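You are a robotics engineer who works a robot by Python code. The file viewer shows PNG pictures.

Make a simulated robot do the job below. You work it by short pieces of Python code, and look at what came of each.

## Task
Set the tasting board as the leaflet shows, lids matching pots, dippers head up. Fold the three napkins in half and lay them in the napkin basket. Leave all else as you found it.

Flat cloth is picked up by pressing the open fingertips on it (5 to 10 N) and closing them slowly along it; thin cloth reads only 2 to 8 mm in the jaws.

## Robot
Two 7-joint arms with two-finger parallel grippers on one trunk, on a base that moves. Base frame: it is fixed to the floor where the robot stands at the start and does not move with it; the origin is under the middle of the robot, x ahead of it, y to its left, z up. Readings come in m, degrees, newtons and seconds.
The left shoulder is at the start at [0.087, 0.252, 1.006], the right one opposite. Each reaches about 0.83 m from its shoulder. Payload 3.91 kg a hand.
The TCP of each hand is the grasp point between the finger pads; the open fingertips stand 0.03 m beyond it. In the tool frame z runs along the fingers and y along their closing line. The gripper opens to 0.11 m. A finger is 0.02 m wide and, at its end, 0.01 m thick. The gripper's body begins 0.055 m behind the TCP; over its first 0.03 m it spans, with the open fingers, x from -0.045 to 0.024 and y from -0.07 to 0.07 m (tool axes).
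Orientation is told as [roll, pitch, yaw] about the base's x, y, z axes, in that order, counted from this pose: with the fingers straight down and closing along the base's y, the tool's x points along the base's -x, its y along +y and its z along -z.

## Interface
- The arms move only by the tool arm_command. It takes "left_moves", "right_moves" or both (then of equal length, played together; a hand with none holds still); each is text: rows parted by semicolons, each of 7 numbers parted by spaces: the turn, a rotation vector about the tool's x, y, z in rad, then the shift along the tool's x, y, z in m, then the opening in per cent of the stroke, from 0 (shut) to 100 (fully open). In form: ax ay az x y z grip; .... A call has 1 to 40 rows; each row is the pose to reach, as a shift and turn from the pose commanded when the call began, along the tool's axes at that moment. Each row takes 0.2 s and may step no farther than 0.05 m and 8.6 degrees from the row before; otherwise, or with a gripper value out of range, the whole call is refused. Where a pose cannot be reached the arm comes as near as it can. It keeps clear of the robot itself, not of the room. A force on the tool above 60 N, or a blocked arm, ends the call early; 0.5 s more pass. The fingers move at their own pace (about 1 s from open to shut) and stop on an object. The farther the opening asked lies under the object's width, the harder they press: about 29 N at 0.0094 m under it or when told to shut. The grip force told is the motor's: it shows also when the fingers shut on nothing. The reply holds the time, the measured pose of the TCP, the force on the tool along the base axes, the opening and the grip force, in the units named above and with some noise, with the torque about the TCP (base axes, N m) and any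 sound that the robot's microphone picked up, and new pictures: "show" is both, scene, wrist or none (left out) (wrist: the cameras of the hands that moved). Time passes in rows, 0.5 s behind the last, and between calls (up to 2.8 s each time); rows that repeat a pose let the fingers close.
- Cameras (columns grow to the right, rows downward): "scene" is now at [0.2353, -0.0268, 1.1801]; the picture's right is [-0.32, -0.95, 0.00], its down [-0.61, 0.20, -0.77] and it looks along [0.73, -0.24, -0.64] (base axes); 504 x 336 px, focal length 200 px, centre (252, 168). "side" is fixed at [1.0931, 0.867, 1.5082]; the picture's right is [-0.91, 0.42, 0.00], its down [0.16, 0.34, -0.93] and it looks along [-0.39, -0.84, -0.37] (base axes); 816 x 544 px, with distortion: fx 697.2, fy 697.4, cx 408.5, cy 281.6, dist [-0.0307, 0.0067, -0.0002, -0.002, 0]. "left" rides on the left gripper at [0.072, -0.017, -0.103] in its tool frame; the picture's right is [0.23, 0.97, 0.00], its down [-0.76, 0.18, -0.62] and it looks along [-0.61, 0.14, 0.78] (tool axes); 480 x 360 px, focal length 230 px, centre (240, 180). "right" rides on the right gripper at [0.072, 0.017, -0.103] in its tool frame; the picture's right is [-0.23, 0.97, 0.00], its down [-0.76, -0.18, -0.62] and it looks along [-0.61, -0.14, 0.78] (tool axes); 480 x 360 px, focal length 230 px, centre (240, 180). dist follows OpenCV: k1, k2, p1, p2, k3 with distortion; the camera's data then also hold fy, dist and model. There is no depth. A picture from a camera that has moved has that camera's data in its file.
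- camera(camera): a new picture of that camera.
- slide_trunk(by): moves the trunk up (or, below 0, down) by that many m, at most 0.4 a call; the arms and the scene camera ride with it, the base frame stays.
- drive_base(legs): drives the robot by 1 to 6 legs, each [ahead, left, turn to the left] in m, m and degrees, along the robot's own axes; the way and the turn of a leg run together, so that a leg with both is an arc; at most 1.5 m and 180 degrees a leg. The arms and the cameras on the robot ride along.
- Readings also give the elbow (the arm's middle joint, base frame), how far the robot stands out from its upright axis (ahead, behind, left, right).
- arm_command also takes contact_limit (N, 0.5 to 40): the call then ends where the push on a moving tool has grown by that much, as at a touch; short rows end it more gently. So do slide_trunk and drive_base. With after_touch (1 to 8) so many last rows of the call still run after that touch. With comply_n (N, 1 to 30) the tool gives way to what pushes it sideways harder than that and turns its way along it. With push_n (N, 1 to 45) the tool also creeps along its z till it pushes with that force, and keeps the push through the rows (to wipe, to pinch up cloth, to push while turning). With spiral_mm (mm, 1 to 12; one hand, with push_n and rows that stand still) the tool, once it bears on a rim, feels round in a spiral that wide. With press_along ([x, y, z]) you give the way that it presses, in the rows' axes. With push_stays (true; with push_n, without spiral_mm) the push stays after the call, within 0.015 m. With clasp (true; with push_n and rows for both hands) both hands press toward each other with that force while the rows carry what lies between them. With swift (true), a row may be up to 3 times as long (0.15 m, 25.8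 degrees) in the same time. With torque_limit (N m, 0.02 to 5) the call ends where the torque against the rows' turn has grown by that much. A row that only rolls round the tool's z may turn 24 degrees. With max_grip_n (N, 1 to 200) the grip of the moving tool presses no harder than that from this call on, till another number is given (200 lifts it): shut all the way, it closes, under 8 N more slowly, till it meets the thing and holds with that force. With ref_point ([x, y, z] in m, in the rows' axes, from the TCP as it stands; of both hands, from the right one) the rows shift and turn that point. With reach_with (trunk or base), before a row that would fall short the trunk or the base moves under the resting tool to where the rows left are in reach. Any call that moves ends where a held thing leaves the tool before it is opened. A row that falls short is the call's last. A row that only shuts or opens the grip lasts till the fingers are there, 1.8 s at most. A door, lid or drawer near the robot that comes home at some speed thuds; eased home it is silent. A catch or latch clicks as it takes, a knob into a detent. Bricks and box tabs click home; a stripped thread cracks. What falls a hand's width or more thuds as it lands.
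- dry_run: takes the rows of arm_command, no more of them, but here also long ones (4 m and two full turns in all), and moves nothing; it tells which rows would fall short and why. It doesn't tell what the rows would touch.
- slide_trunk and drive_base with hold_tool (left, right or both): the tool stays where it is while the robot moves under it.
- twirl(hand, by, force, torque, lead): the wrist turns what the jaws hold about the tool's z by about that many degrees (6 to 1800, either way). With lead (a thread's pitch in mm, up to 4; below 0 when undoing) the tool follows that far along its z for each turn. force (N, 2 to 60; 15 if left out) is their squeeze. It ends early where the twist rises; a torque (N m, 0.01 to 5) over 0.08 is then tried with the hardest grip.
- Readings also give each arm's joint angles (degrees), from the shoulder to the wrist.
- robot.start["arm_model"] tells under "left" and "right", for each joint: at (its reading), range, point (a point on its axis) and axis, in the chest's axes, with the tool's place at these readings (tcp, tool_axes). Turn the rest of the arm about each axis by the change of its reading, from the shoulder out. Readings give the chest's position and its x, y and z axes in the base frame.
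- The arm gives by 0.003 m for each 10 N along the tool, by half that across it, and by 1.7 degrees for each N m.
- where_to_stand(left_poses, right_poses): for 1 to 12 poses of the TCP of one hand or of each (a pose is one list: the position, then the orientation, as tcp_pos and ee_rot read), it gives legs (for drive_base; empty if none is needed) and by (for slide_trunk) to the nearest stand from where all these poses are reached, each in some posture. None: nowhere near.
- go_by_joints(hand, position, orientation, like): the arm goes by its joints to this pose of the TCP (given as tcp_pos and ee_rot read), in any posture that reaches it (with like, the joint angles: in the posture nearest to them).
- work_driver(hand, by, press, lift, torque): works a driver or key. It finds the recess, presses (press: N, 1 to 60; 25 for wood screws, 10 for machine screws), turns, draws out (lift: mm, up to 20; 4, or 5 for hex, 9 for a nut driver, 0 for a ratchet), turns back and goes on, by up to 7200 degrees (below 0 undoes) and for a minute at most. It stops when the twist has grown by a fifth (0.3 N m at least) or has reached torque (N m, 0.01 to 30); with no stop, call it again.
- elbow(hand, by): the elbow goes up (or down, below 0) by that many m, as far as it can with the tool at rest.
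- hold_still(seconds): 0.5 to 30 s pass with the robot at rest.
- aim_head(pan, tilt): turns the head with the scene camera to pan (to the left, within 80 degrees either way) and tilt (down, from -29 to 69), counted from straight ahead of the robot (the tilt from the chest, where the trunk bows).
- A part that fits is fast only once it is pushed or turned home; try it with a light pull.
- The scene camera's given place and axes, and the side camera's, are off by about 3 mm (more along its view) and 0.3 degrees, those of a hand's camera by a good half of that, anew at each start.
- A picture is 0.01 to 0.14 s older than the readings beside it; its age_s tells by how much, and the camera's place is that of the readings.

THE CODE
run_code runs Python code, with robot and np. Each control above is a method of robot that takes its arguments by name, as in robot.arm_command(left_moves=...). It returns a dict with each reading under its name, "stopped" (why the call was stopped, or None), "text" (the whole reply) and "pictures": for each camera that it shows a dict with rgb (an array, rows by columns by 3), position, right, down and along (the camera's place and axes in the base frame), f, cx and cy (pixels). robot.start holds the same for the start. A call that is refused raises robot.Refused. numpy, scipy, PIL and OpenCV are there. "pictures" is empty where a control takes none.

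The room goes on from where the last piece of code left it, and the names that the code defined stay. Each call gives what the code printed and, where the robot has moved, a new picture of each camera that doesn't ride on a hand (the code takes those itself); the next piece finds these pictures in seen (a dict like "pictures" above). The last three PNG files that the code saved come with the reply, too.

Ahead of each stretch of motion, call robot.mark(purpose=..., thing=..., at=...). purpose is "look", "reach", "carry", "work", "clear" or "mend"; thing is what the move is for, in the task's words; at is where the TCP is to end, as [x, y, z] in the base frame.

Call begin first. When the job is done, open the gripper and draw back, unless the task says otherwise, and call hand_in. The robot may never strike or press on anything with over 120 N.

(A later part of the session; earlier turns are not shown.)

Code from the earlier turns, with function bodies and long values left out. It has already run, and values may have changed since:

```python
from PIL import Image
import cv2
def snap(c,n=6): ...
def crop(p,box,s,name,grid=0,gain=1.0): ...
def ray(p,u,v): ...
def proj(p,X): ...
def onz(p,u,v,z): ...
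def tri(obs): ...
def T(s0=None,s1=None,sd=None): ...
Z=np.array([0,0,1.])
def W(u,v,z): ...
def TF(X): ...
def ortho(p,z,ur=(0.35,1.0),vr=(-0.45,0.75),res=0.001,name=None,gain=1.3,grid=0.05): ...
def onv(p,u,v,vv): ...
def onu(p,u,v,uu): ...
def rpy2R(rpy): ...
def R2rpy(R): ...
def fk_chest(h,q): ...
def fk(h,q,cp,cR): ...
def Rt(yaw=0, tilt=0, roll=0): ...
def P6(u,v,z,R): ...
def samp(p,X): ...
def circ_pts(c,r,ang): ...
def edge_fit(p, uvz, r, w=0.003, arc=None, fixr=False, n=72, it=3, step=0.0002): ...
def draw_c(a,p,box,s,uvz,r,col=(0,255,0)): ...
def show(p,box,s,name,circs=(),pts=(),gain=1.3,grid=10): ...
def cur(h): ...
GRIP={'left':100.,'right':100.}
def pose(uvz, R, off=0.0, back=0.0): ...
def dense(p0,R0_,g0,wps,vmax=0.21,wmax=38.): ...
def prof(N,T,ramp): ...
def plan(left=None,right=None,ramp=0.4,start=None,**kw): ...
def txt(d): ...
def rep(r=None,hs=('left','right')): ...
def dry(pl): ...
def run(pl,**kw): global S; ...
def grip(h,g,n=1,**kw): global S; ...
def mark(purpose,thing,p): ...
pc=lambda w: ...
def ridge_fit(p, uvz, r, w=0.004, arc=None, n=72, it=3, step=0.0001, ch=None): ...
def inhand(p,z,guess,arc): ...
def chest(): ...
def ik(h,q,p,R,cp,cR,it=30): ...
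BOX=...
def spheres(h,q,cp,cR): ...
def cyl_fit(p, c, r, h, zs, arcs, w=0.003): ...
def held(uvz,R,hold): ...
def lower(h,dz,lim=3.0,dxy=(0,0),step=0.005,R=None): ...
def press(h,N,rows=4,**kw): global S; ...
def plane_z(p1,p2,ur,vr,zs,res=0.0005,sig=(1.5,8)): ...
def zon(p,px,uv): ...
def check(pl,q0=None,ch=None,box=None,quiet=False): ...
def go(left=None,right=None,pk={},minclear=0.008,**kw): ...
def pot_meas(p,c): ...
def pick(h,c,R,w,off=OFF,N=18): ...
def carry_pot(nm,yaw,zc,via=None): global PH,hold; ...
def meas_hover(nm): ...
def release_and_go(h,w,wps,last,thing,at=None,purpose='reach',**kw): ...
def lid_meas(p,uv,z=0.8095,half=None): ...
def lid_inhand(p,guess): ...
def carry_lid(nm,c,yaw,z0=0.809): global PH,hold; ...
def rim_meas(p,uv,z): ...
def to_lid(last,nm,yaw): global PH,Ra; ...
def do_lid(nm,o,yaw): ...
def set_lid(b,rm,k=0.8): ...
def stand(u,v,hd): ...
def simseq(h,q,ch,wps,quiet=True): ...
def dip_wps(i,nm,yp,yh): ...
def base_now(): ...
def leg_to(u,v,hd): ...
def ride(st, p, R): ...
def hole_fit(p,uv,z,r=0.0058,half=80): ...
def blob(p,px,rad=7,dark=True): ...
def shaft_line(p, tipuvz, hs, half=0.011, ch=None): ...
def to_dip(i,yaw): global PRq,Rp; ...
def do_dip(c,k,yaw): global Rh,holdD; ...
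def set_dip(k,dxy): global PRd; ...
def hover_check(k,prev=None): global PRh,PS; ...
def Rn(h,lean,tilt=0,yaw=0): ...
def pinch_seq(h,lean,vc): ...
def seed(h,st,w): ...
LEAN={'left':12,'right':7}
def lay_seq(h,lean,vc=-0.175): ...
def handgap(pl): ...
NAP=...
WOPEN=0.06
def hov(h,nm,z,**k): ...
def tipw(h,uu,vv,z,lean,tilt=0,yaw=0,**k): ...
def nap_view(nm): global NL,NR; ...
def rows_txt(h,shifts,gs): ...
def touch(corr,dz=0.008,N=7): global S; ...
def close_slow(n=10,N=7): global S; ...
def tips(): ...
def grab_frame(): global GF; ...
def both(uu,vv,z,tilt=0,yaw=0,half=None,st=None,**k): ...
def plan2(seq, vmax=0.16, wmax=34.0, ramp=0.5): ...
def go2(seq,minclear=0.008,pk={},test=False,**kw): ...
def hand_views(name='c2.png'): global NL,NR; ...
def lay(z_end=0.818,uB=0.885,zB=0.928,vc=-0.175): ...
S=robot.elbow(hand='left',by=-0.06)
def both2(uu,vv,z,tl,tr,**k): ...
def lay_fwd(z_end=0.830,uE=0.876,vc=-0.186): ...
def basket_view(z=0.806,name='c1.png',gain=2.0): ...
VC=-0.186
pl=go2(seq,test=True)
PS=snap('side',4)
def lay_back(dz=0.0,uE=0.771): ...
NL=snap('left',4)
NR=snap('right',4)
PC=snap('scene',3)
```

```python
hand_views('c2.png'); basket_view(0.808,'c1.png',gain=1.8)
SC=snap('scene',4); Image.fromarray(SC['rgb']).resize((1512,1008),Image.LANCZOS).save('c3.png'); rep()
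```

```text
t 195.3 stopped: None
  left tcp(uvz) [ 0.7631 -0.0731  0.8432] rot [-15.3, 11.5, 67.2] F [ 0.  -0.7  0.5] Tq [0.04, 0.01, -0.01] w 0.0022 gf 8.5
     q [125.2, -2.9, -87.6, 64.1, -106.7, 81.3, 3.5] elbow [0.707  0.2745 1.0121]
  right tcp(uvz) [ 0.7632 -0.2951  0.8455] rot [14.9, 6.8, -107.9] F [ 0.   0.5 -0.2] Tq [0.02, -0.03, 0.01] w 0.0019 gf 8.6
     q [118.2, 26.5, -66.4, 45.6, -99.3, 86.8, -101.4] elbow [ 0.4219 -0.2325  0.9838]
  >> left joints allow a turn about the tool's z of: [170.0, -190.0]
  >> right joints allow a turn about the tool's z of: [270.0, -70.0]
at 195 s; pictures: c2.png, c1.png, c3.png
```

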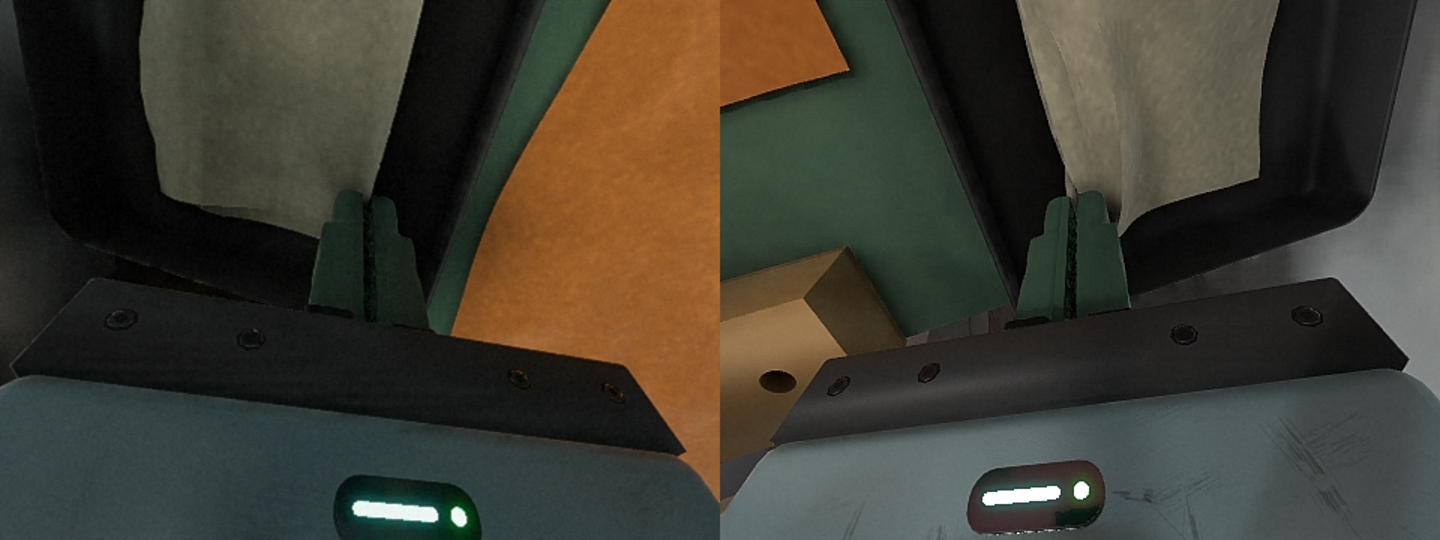

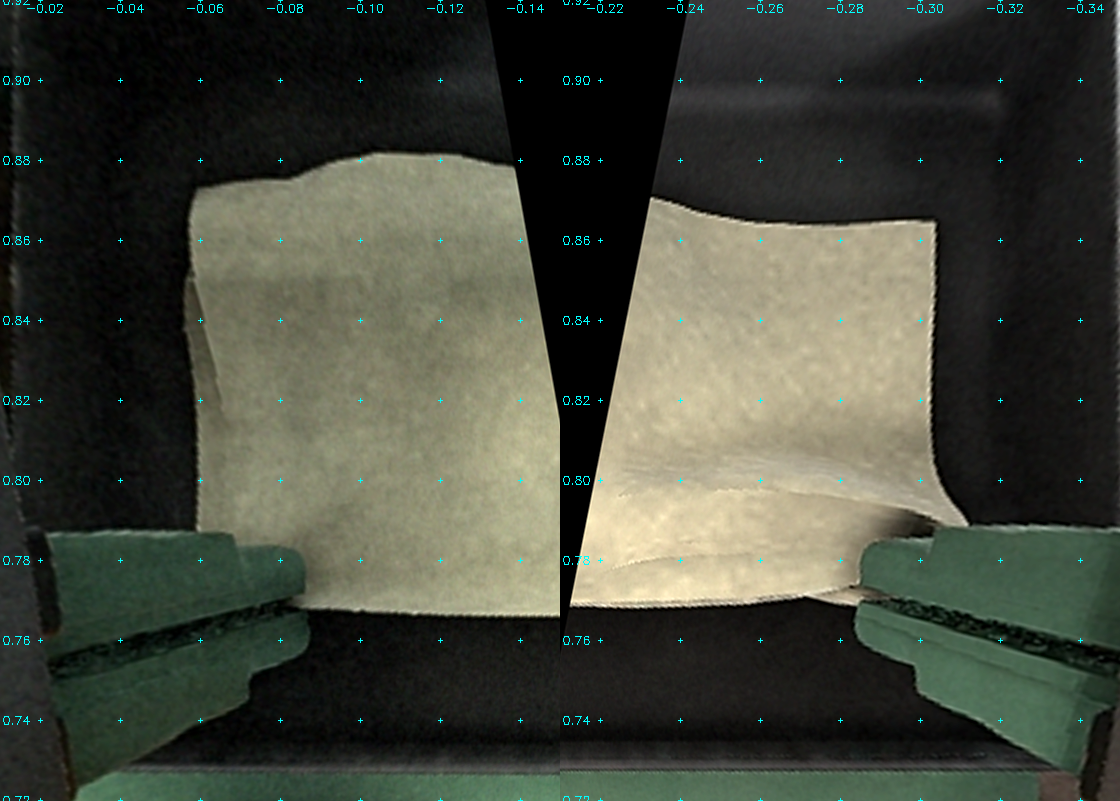

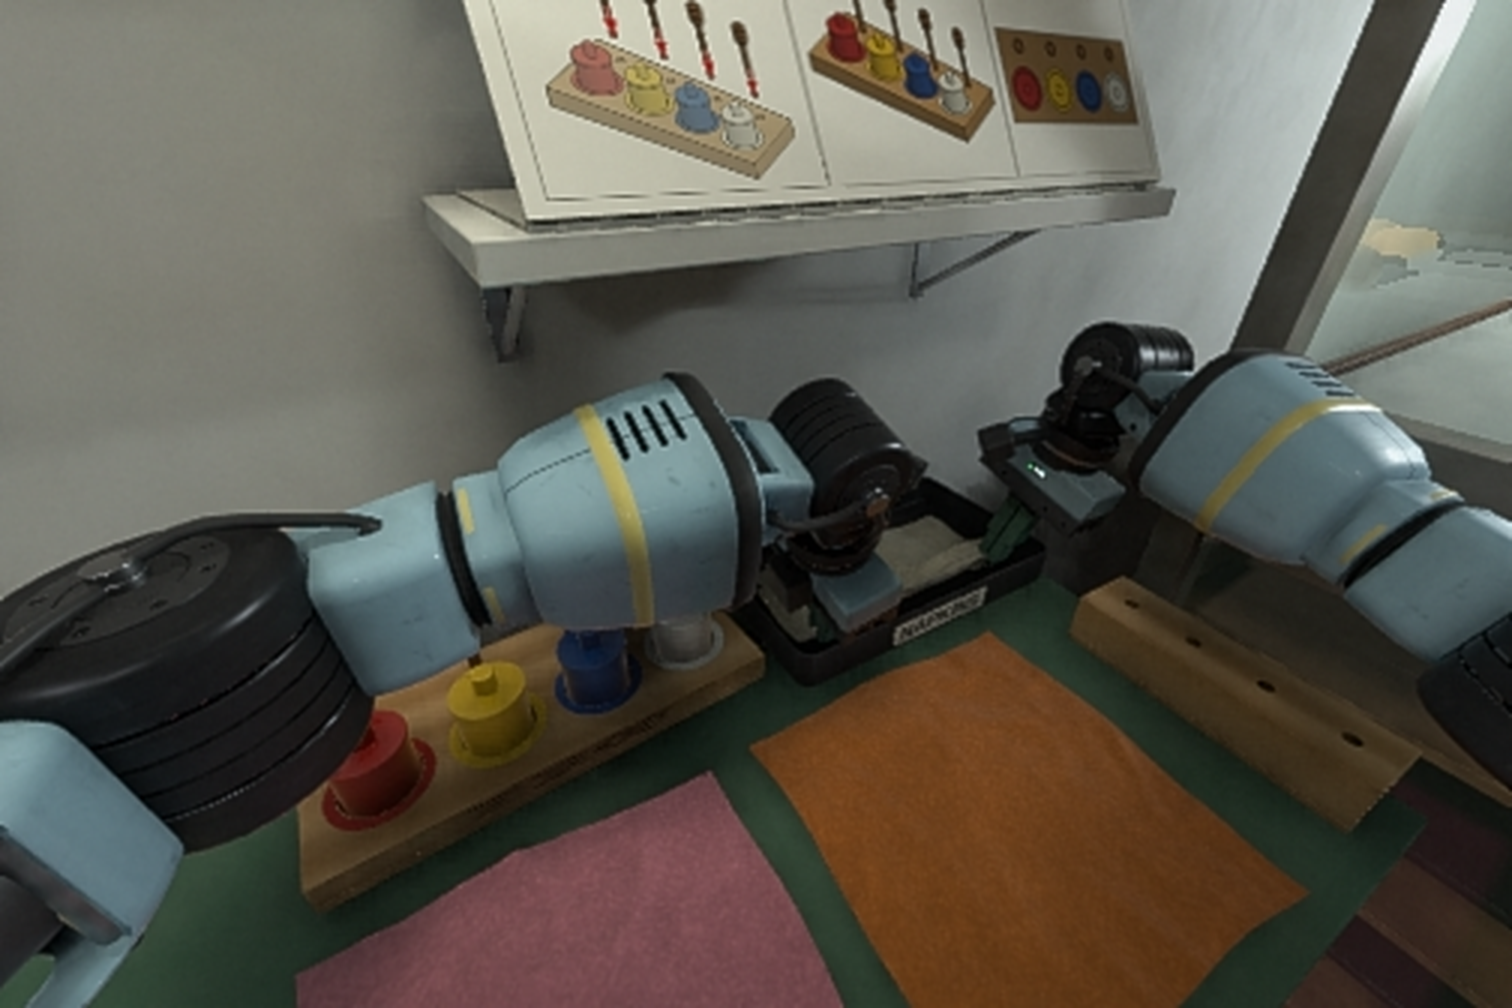

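```python
NL=snap('left',10);NR=snap('right',10)
def enh(a,box,s,lo=None,hi=None):
    x0,y0,x1,y1=box; c=a[y0:y1,x0:x1].astype(float)
    lo=np.percentile(c,1) if lo is None else lo; hi=np.percentile(c,99.7) if hi is None else hi
    c=np.clip((c-lo)/(hi-lo),0,1)**0.9*255
    return cv2.resize(c.astype(np.uint8),None,fx=s,fy=s,interpolation=cv2.INTER_CUBIC)
Image.fromarray(enh(NL['rgb'],(70,0,290,180),6)).save('c1.png')
Image.fromarray(enh(NR['rgb'],(180,0,400,180),6)).save('c2.png')
SD=snap('side',6); Image.fromarray(SD['rgb']).resize((1632,1088),Image.LANCZOS).save('c3.png')
```

```text
at 195 s; pictures: c1.png, c2.png, c3.png
```

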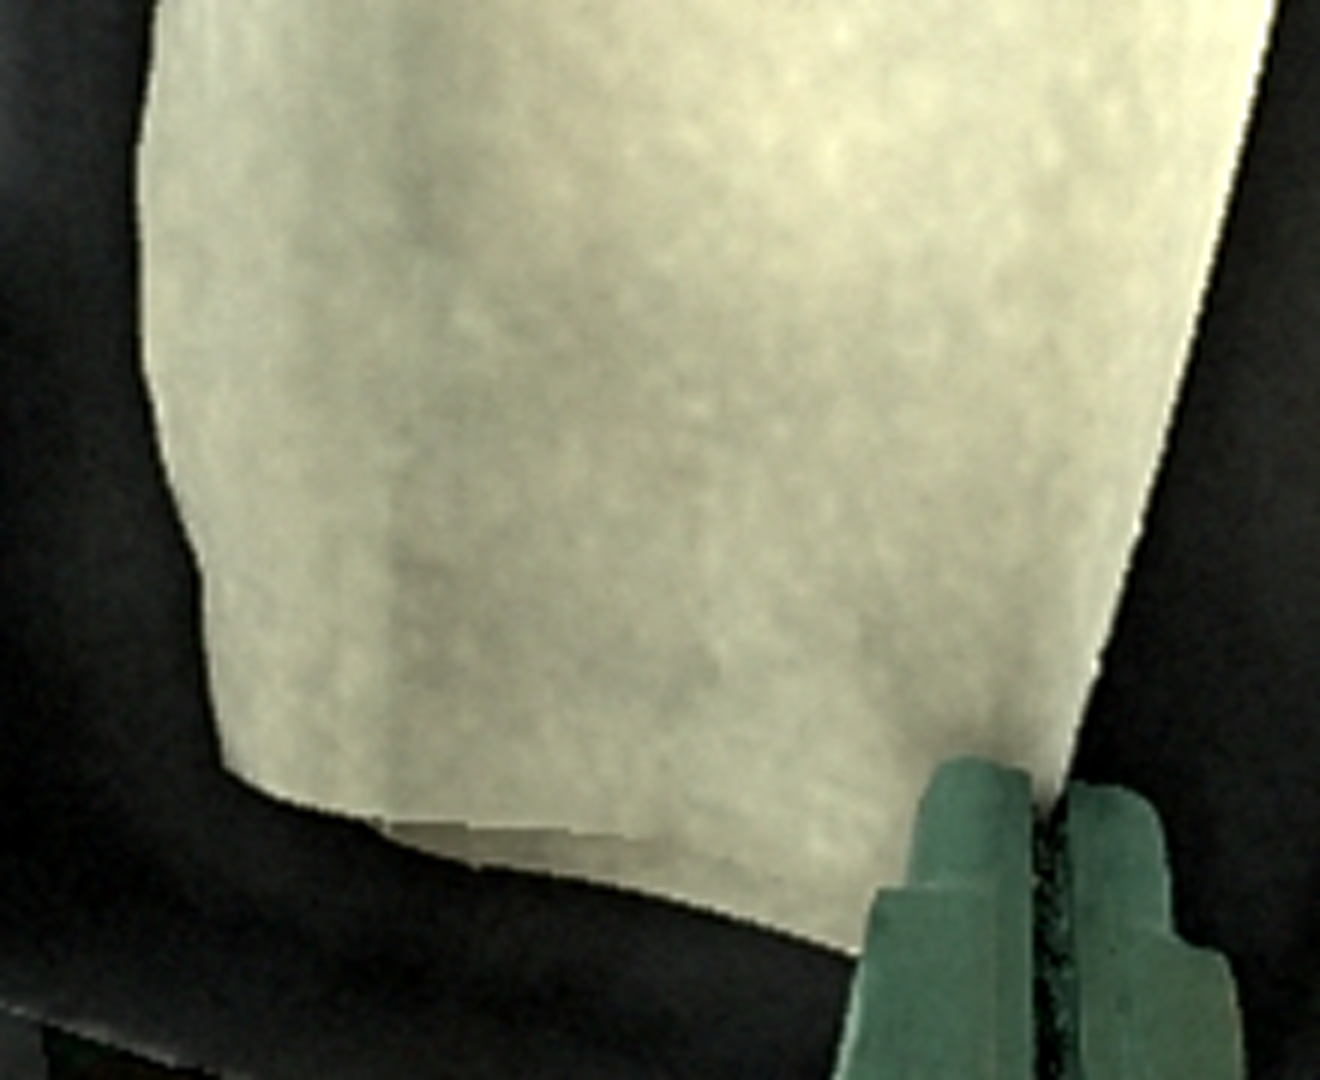

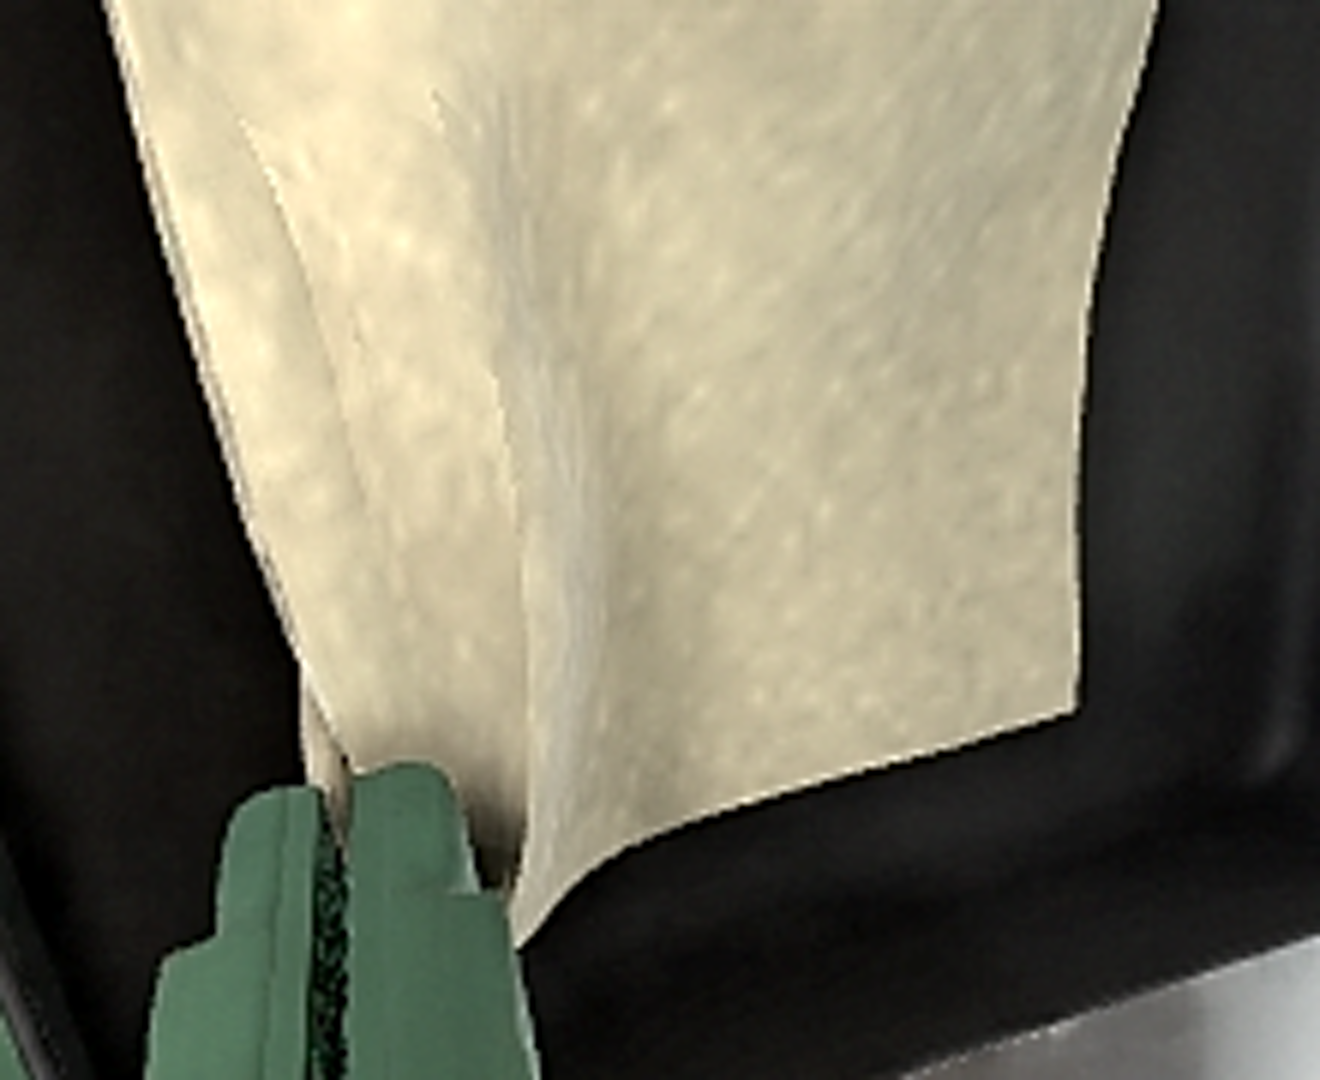

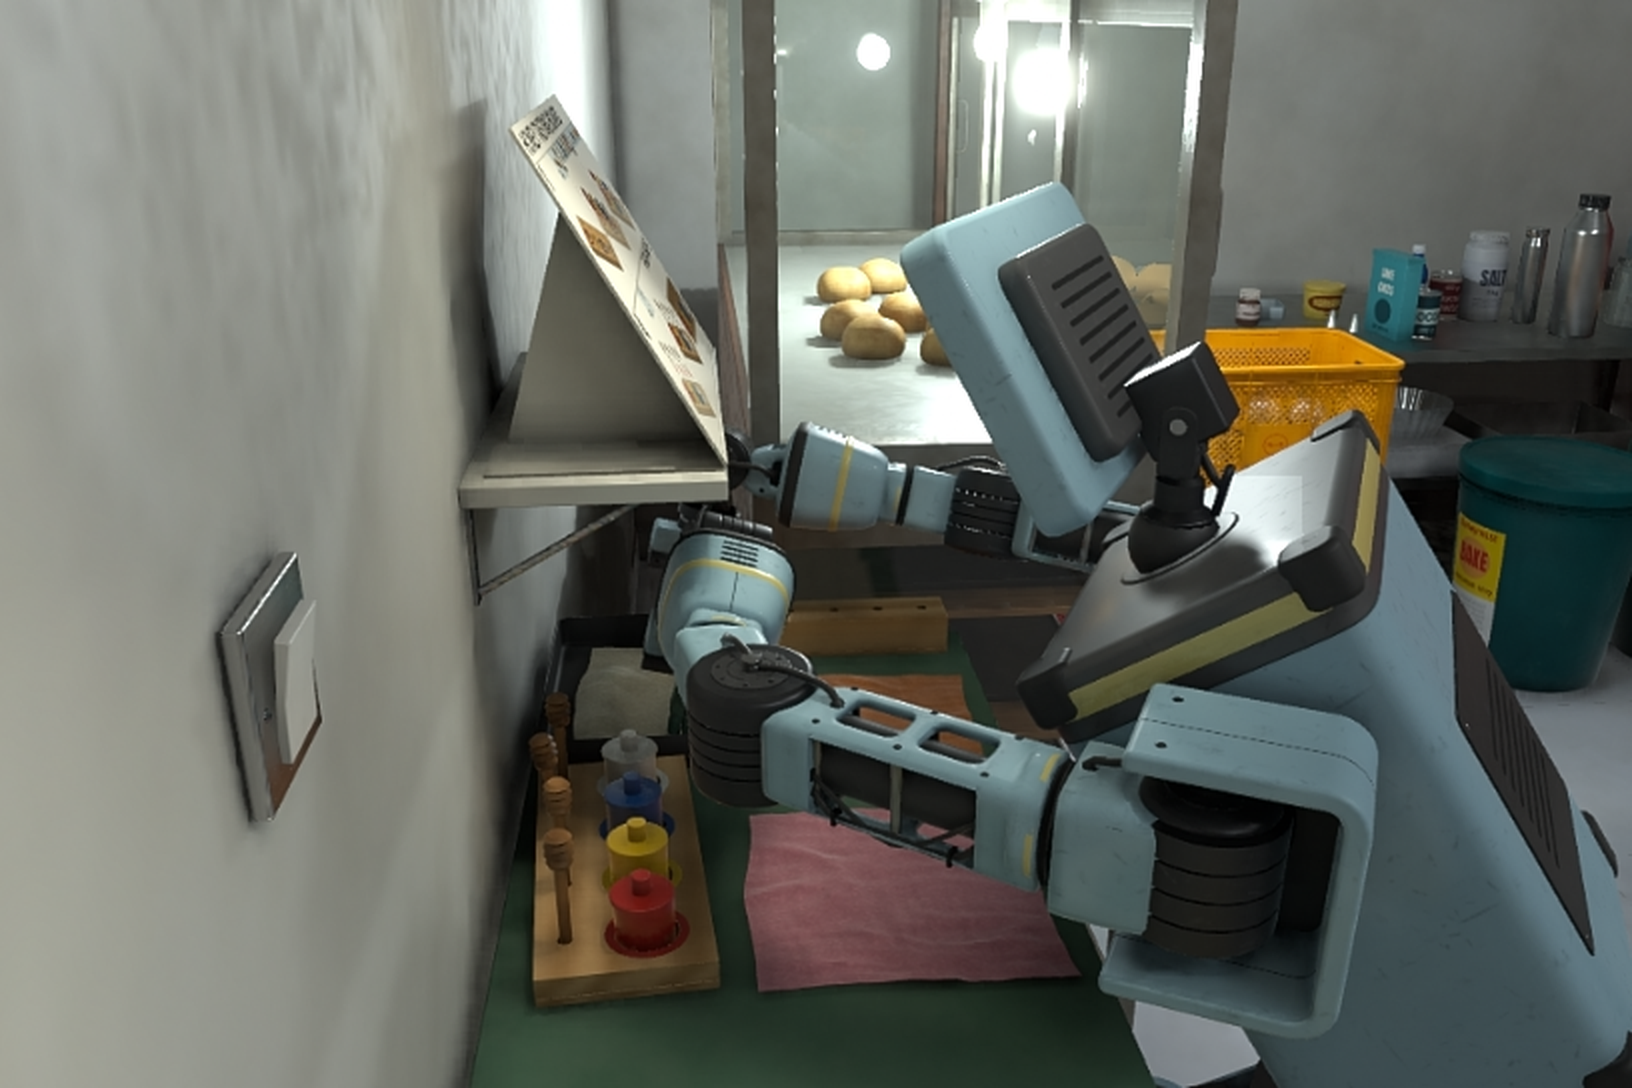

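```python
print(BOX); print(NAP,LEAN,WOPEN,GF)
ortho(SC,0.801,(0.40,0.76),(-0.27,0.36),0.0006,name='c1.png',gain=1.4,grid=0.05);
```

```text
{'shelf': ((0.712, 0.93), (-0.42, 0.145), (1.142, 1.45)), 'wall': ((0.917, 1.2), (-1, 2), (0, 2)), 'cab': ((0.12, 0.7), (-1.2, -0.392), (0, 1.6)), 'table': ((0.43, 0.92), (-0.345, 0.61), (0.77, 0.802)), 'brk0': ((np.float64(0.76), 0.93), (0.1, 0.125), (np.float64(1.12536), 1.15)), 'brkR0': ((np.float64(0.76), 0.93), (-0.305, -0.278), (np.float64(1.12536), 1.15)), 'brk1': ((np.float64(0.78), 0.93), (0.1, 0.125), (np.float64(1.1137599999999999), 1.15)), 'brkR1': ((np.float64(0.78), 0.93), (-0.305, -0.278), (np.float64(1.1137599999999999), 1.15)), 'brk2': ((np.float64(0.8), 0.93), (0.1, 0.125), (np.float64(1.1021599999999998), 1.15)), 'brkR2': ((np.float64(0.8), 0.93), (-0.305, -0.278), (np.float64(1.1021599999999998), 1.15)), 'brk3': ((np.float64(0.8200000000000001), 0.93), (0.1, 0.125), (np.float64(1.09056), 1.15)), 'brkR3': ((np.float64(0.8200000000000001), 0.93), (-0.305, -0.278), (np.float64(1.09056), 1.15)), 'brk4': ((np.float64(0.8400000000000001), 0.93), (0.1, 0.125), (np.float64(1.07896), 1.15)), 'brkR4': ((np.float64(0.8400000000000001), 0.93), (-0.305, -0.278), (np.float64(1.07896), 1.15)), 'brk5': ((np.float64(0.8600000000000001), 0.93), (0.1, 0.125), (np.float64(1.0673599999999999), 1.15)), 'brkR5': ((np.float64(0.8600000000000001), 0.93), (-0.305, -0.278), (np.float64(1.0673599999999999), 1.15)), 'brk6': ((np.float64(0.8800000000000001), 0.93), (0.1, 0.125), (np.float64(1.0557599999999998), 1.15)), 'brkR6': ((np.float64(0.8800000000000001), 0.93), (-0.305, -0.278), (np.float64(1.0557599999999998), 1.15)), 'brk7': ((np.float64(0.9000000000000001), 0.93), (0.1, 0.125), (np.float64(1.0441599999999998), 1.15)), 'brkR7': ((np.float64(0.9000000000000001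), 0.93), (-0.305, -0.278), (np.float64(1.0441599999999998), 1.15)), 'brk8': ((np.float64(0.9200000000000002), 0.93), (0.1, 0.125), (np.float64(1.03256), 1.15)), 'brkR8': ((np.float64(0.9200000000000002), 0.93), (-0.305, -0.278), (np.float64(1.03256), 1.15)), 'rack': ((0.45, 0.67), (-0.335, -0.275), (0.8, 0.847)), 'pots': ((0.765, 0.84), (0.01, 0.29), (0.8, 0.881)), 'dippers': ((0.84, 0.9), (0.015, 0.29), (0.8, 0.925)), 'rimN': ((0.731, 0.737), (-0.333, -0.034), (0.8, 0.838)), 'rimL': ((0.731, 0.91), (-0.039, -0.033), (0.8, 0.838)), 'rimR': ((0.731, 0.91), (-0.333, -0.327), (0.8, 0.838)), 'rimF': ((0.904, 0.91), (-0.333, -0.034), (0.8, 0.838))}
{'beige': {'left': (0.584, 0.58), 'right': (0.582, 0.362)}, 'pink': {'left': (0.586, 0.297), 'right': (0.583, 0.08)}, 'orange': {'left': (0.587, 0.014), 'right': (0.584, -0.202)}} {'left': 12, 'right': 7} 0.06 {'c': array([0.5818, 0.4707, 0.7994]), 'half': np.float64(0.1057828097215882), 'yaw': np.float64(-1.0933971992277625)}
at 195 s; pictures: c1.png
```

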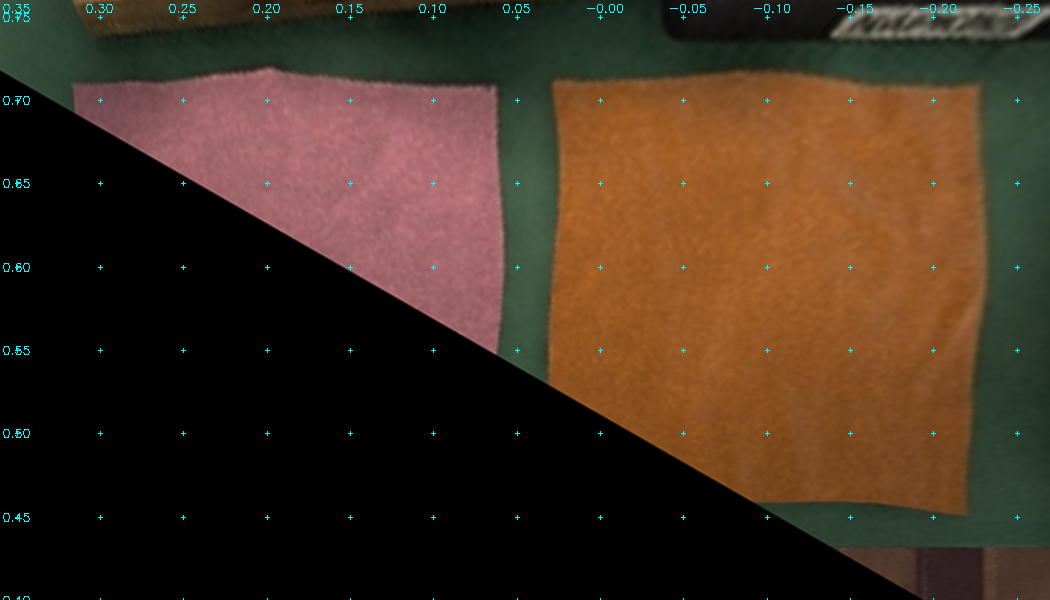

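```python
NAP['orange']={'left':(0.587,0.009),'right':(0.584,-0.208)}
gR=pc(0.015)
rel=[both(0.7700,VC,0.8165,15,g=gR,v=0.05,b=0),both(0.762,VC,0.862,22,g=gR,v=0.08,b=0.02),both(0.742,VC,0.885,24,g=gR,v=0.10,b=0)]
pl=go2(rel,test=True)
ch=chest()
for h in ('left','right'):
    q=check(pl,quiet=True)[h]
    print(h,simseq(h,q,ch,[dict(tipw(h,0.63,(NAP['orange'][h][1]*0.7+0.3*(VC+(0.106 if h=='left' else -0.106))),0.885,LEAN[h],8),b=0.04),hov(h,'orange',0.85,b=0.02),hov(h,'orange',0.799)]))
```

```text
spacing 0.2116 0.2119 rows 8
  chk left rows 8 ikerr 0.0000 q [ 133.   -4.  -88.   72. -109.   88.   11.] elbow [0.7   0.27  1.056] {'pots': (0.034, 'body', 0), 'dippers': (0.042, 'body', 0), 'rimL': (0.047, 'body', 0), 'rimN': (0.047, 'body', 0), 'brk': (0.034, 'fore', 5), 'shelf': (0.018, 'fore', 7)}
  chk right rows 8 ikerr 0.0000 q [118.  39. -62.  67. -97.  86. -94.] elbow [ 0.363 -0.273  0.99 ] {'cab': (0.019, 'wrist', 7), 'rack': (0.035, 'body', 0), 'shelf': (0.039, 'wrist', 5)}
every row is in reach
left (array([ 119.3396,    6.7723,  -83.6272,  104.2994, -100.8078,   86.8586,   32.9823]), array([ 119.,   -1.,  -85.,   81., -105.,   87.,   17.]), array([132.,   7., -79., 104., -96.,  93.,  33.]), np.float64(0.0), {'shelf': (0.018, 'fore')})
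right (array([109.1862,  52.0859, -66.9707, 100.1136, -91.2621,  99.3518, -69.789 ]), array([109.,  43., -67.,  77., -95.,  92., -87.]), array([118.,  52., -62., 100., -88., 104., -69.]), np.float64(0.0), {'cab': (0.031, 'fore')})
at 195 s; pictures: scene, side
```

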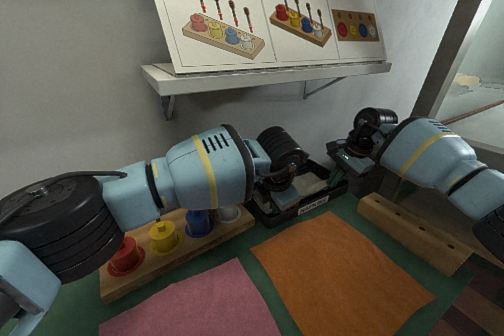

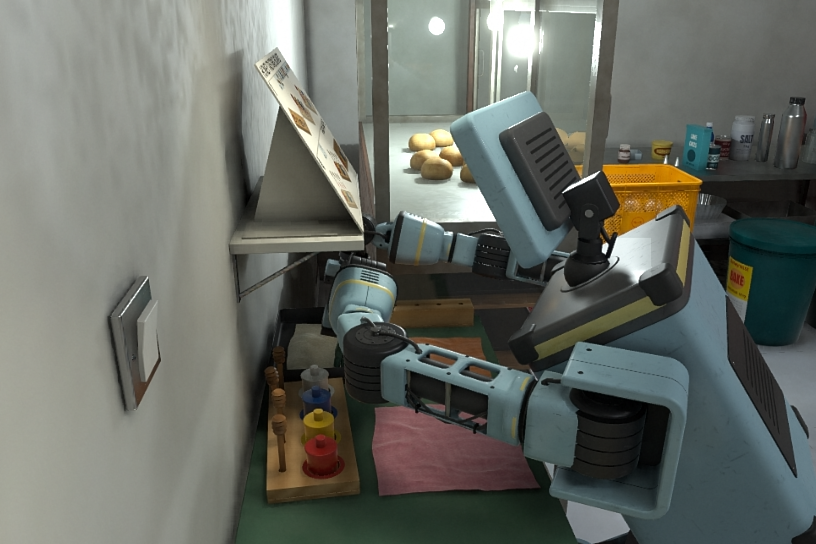

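```python
def release2(seq,g,test=False):
    global S
    old=dict(GRIP); GRIP['left']=GRIP['right']=g
    pl=plan2(seq); t=dry(pl); c=check(pl)
    if test or 'every row is in reach' not in t or c['worst']<0.008:
        GRIP.update(old); print(t); return
    S=robot.arm_command(**{h+'_moves':'0 0 0 0 0 0 %.1f; '%g+txt(d) for h,d in pl.items()})
    for h,d in pl.items(): GRIP[h]=float(d['G'][-1])
    rep()
rel=[both(0.766,VC,0.850,20,g=gR,v=0.07,b=0.015),both(0.748,VC,0.870,26,g=gR,v=0.10,b=0)]
mark('clear','beige napkin',rel[-1][0]['p'])
release2(rel,gR)
hand_views('c2.png'); basket_view(0.808,'c1.png',gain=1.8)
```

```text
spacing 0.2116 0.2121 rows 7
  chk left rows 7 ikerr 0.0000 q [ 132.   -4.  -89.   73. -112.   86.   12.] elbow [0.701 0.27  1.049] {'pots': (0.035, 'body', 0), 'dippers': (0.042, 'body', 0), 'rimN': (0.049, 'body', 0), 'rimL': (0.049, 'body', 0), 'brk': (0.039, 'fore', 4), 'shelf': (0.03, 'fore', 6)}
  chk right rows 7 ikerr 0.0001 q [116.  39. -61.  68. -97.  82. -94.] elbow [ 0.359 -0.275  0.98 ] {'cab': (0.019, 'wrist', 6), 'rack': (0.037, 'body', 0), 'shelf': (0.048, 'wrist', 4)}
t 197.7 stopped: None
  left tcp(uvz) [ 0.7355 -0.0743  0.8967] rot [-26.3, 10.8, 65.0] F [ 0.3 -0.1  0.2] Tq [0.05, 0.05, -0.02] w 0.0152 gf 0.1
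     q [131.9, -4.0, -89.3, 72.7, -111.4, 86.3, 11.8] elbow [0.701  0.27   1.0489]
  right tcp(uvz) [ 0.735  -0.2964  0.8964] rot [26.4, 6.3, -106.8] F [-0.1  0.2 -0.2] Tq [-0.01, -0.03, -0.01] w 0.0149 gf 0.1
     q [115.7, 39.4, -61.4, 68.1, -97.5, 82.0, -93.6] elbow [ 0.3586 -0.2751  0.9789]
  >> left joints allow a turn about the tool's z of: [180.0, -180.0]
  >> right joints allow a turn about the tool's z of: [270.0, -70.0]
at 198 s; pictures: scene, side, c2.png, c1.png
```

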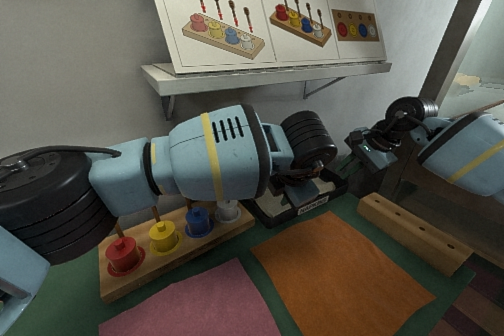

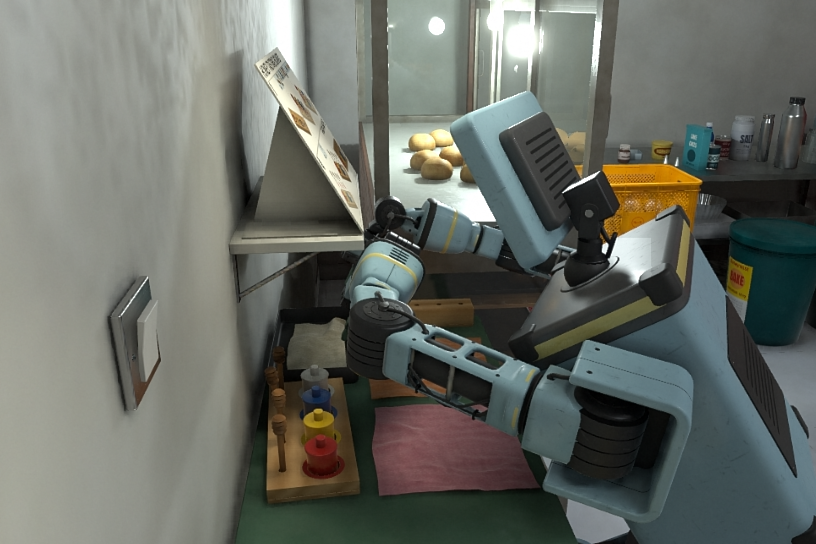

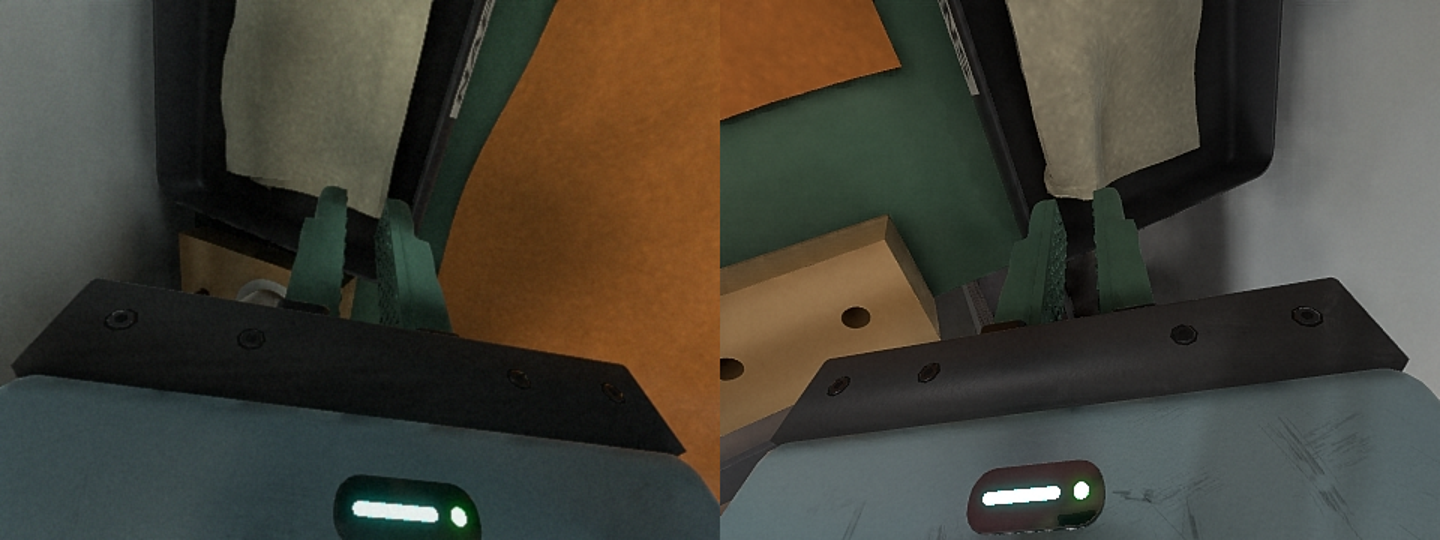

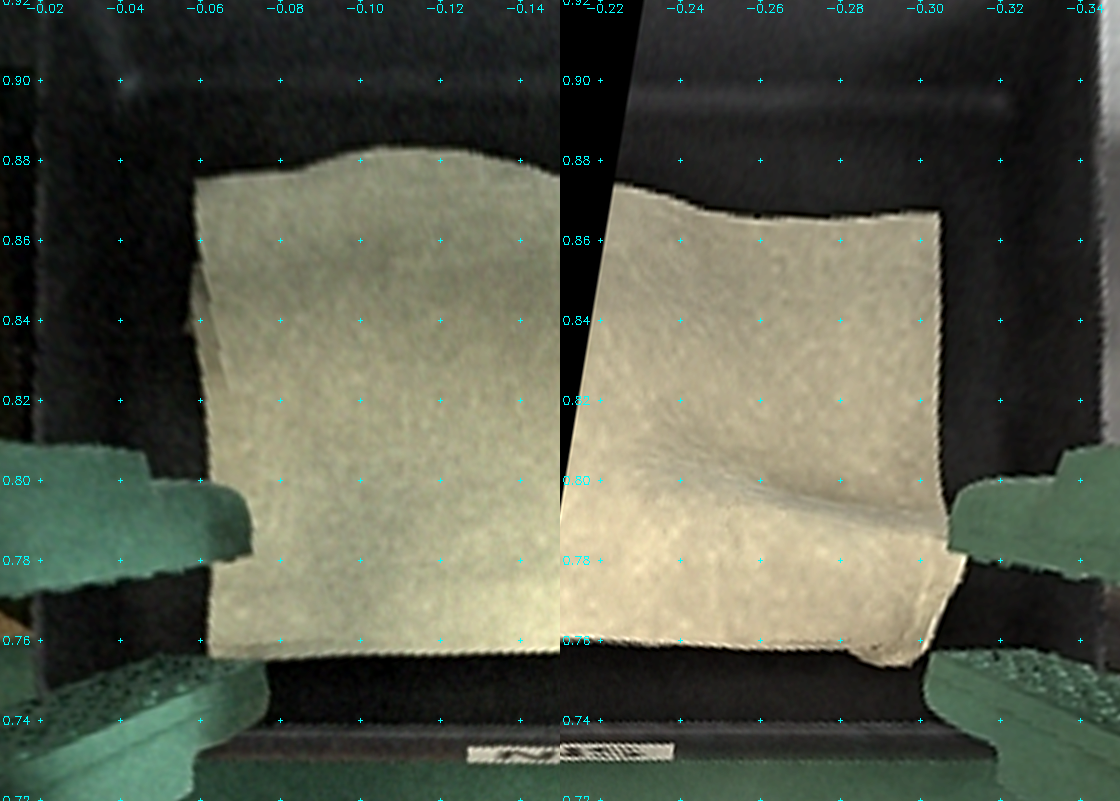

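```python
gO=pc(WOPEN)
wp={h:[tipw(h,0.66,0.6*NAP['orange'][h][1]+0.4*tips()[h][1],0.875,LEAN[h],11,b=0.05,g=0.6*gO),hov(h,'orange',0.845,b=0.025,g=gO),hov(h,'orange',0.815,g=gO,v=0.08)] for h in ('left','right')}
pl=plan(wp['left'],wp['right']); print(dry(pl)); c=check(pl); print(handgap(pl))
```

```text
every row is in reach
  chk left rows 8 ikerr 0.0000 q [121.   7. -82. 104. -99.  88.  33.] elbow [0.735 0.323 0.989] {'shelf': (0.026, 'fore', 1), 'brk': (0.042, 'fore', 1)}
  chk right rows 8 ikerr 0.0000 q [111.  52. -66. 100. -90. 101. -69.] elbow [ 0.29  -0.3    0.965] {'cab': (0.023, 'fore', 0)}
(np.float64(0.04), 'cam', 'cam', 0)
at 198 s; pictures: scene, side
```

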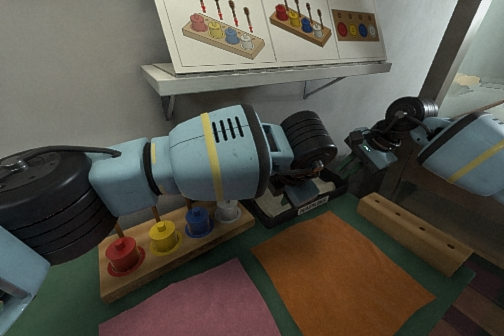

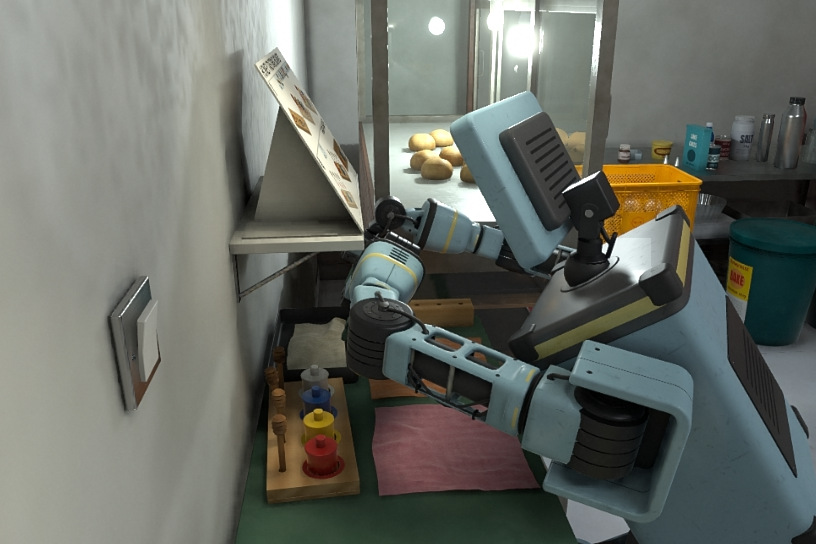

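```python
mark('reach','orange napkin',wp['left'][-1]['p'])
run(pl); nap_view('orange')
```

```text
t 199.7 stopped: None
  left tcp(uvz) [0.5867 0.0159 0.8437] rot [-0.1, 11.9, 69.3] F [-0.1 -0.3  0.4] Tq [0.04, -0.03, 0.0] w 0.0596 gf 0.0
     q [122.0, 6.8, -83.5, 104.4, -98.3, 86.8, 33.4] elbow [0.7349 0.3238 0.995 ]
  right tcp(uvz) [ 0.5826 -0.2118  0.8455] rot [-0.2, 7.0, -110.6] F [-0.1  0.2  0. ] Tq [-0.03, 0.0, 0.01] w 0.0604 gf 0.0
     q [110.6, 51.9, -66.0, 100.1, -90.0, 101.5, -69.4] elbow [ 0.2889 -0.3001  0.965 ]
  >> left joints allow a turn about the tool's z of: [200.0, -150.0]
  >> right joints allow a turn about the tool's z of: [240.0, -100.0]
left tip [0.5866 0.0097 0.8143]
right tip [ 0.5826 -0.2081  0.8157]
at 200 s; pictures: scene, side, c1.png, c2.png
```

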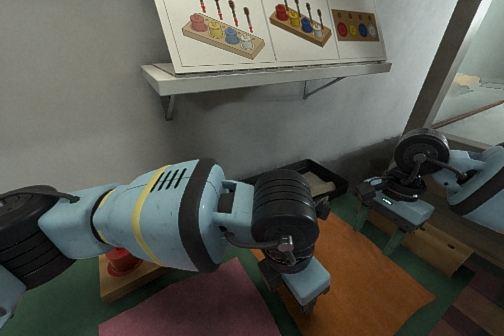

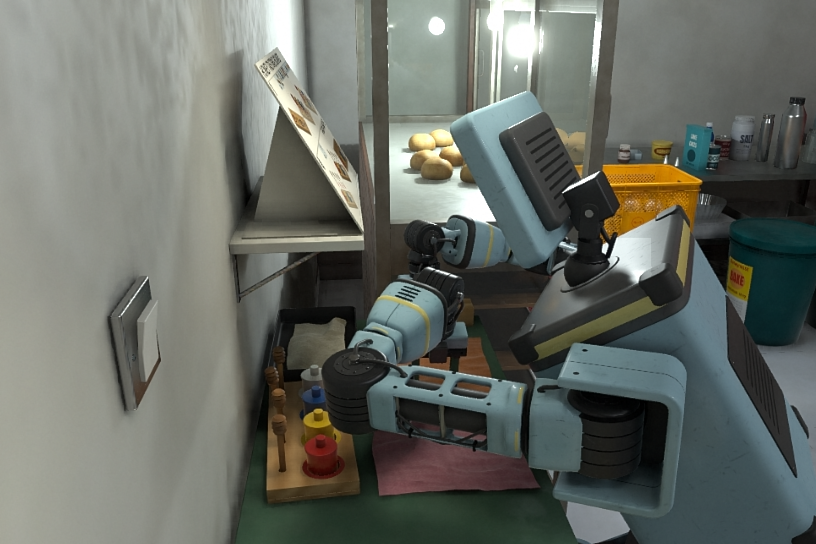

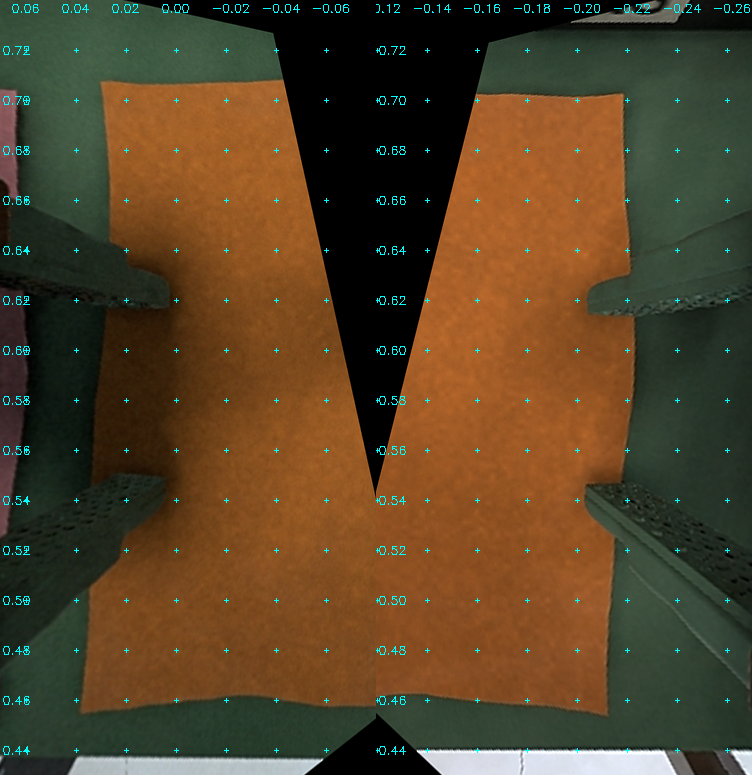

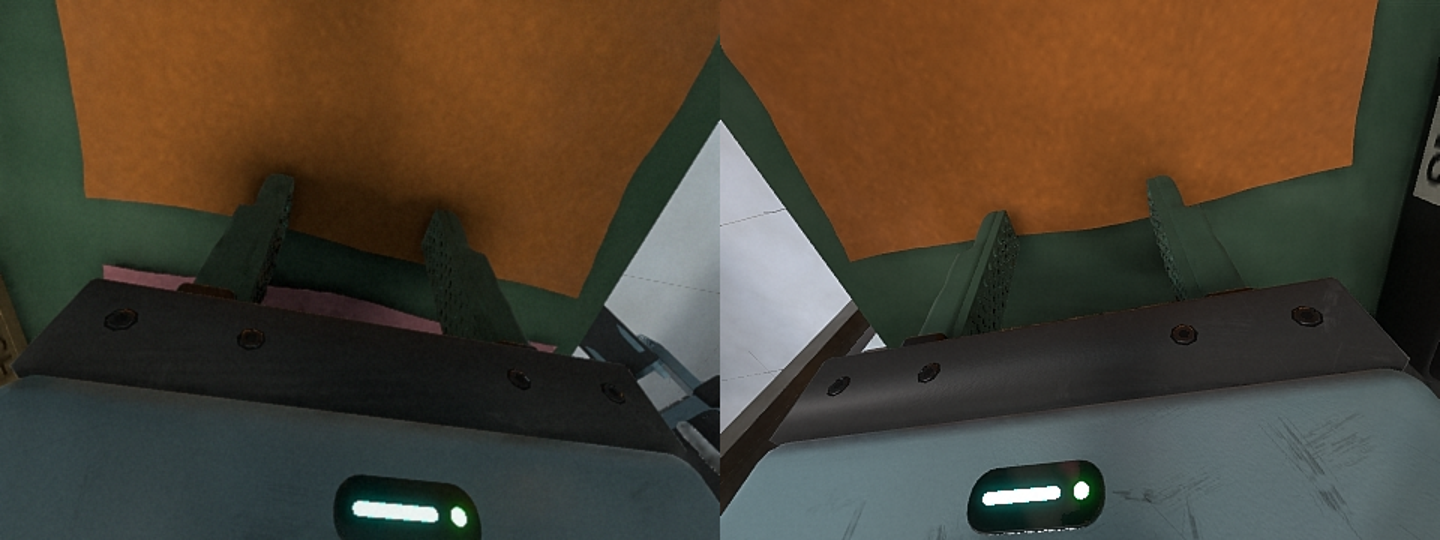

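```python
p,R=cur('left'); mark('reach','orange napkin',p-Z*0.015)
touch({'left':(-0.002,0.002),'right':(-0.002,0.005)})
print(tips())
fz=[S[h+'_force'][2] for h in ('left','right')]
if min(fz)>4.5 and not S['stopped']:
    p,R=cur('left'); mark('work','orange napkin',p)
    close_slow(5); grab_frame(); nap_view('orange')
```

```text
t 200.8 stopped: None
  left tcp(uvz) [0.585  0.0161 0.8291] rot [-0.1, 12.0, 69.3] F [2.4 1.6 6.8] Tq [0.14, 0.12, -0.08] w 0.0593 gf 0.1
     q [120.6, 6.8, -84.8, 104.6, -100.0, 85.7, 33.6] elbow [0.7352 0.3236 0.9859]
  right tcp(uvz) [ 0.5808 -0.2056  0.8288] rot [-0.2, 6.8, -110.6] F [-0.3 -0.7  7.9] Tq [-0.01, 0.27, 0.03] w 0.0604 gf 0.1
     q [108.7, 52.0, -66.6, 101.4, -91.4, 99.8, -68.7] elbow [ 0.2878 -0.2995  0.9578]
  >> left joints allow a turn about the tool's z of: [200.0, -150.0]
  >> right joints allow a turn about the tool's z of: [240.0, -100.0]
{'left': array([0.5849, 0.0099, 0.7998]), 'right': array([ 0.5807, -0.202 ,  0.799 ])}
t 208.8 stopped: None
  left tcp(uvz) [0.5853 0.0153 0.8291] rot [-0.3, 12.2, 69.2] F [ 1.  -0.2  8.4] Tq [0.05, 0.01, -0.02] w 0.0035 gf 3.5
     q [120.5, 6.7, -84.7, 104.6, -100.2, 85.7, 33.5] elbow [0.7352 0.3236 0.9859]
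  right tcp(uvz) [ 0.5818 -0.2045  0.8292] rot [0.5, 6.8, -110.6] F [2.1 0.2 7.4] Tq [-0.08, -0.08, -0.01] w 0.0061 gf 7.7
     q [108.6, 52.2, -66.3, 101.8, -91.7, 99.3, -68.5] elbow [ 0.2869 -0.2999  0.957 ]
  >> left joints allow a turn about the tool's z of: [200.0, -150.0]
  >> right joints allow a turn about the tool's z of: [240.0, -100.0]
{'c': array([ 0.5837, -0.096 ,  0.7996]), 'half': np.float64(0.10499073135769223), 'yaw': np.float64(-0.8768475099458876)}
left tip [0.5853 0.009  0.7998]
right tip [ 0.5821 -0.201   0.7994]
at 209 s; pictures: scene, side, c1.png, c2.png
```

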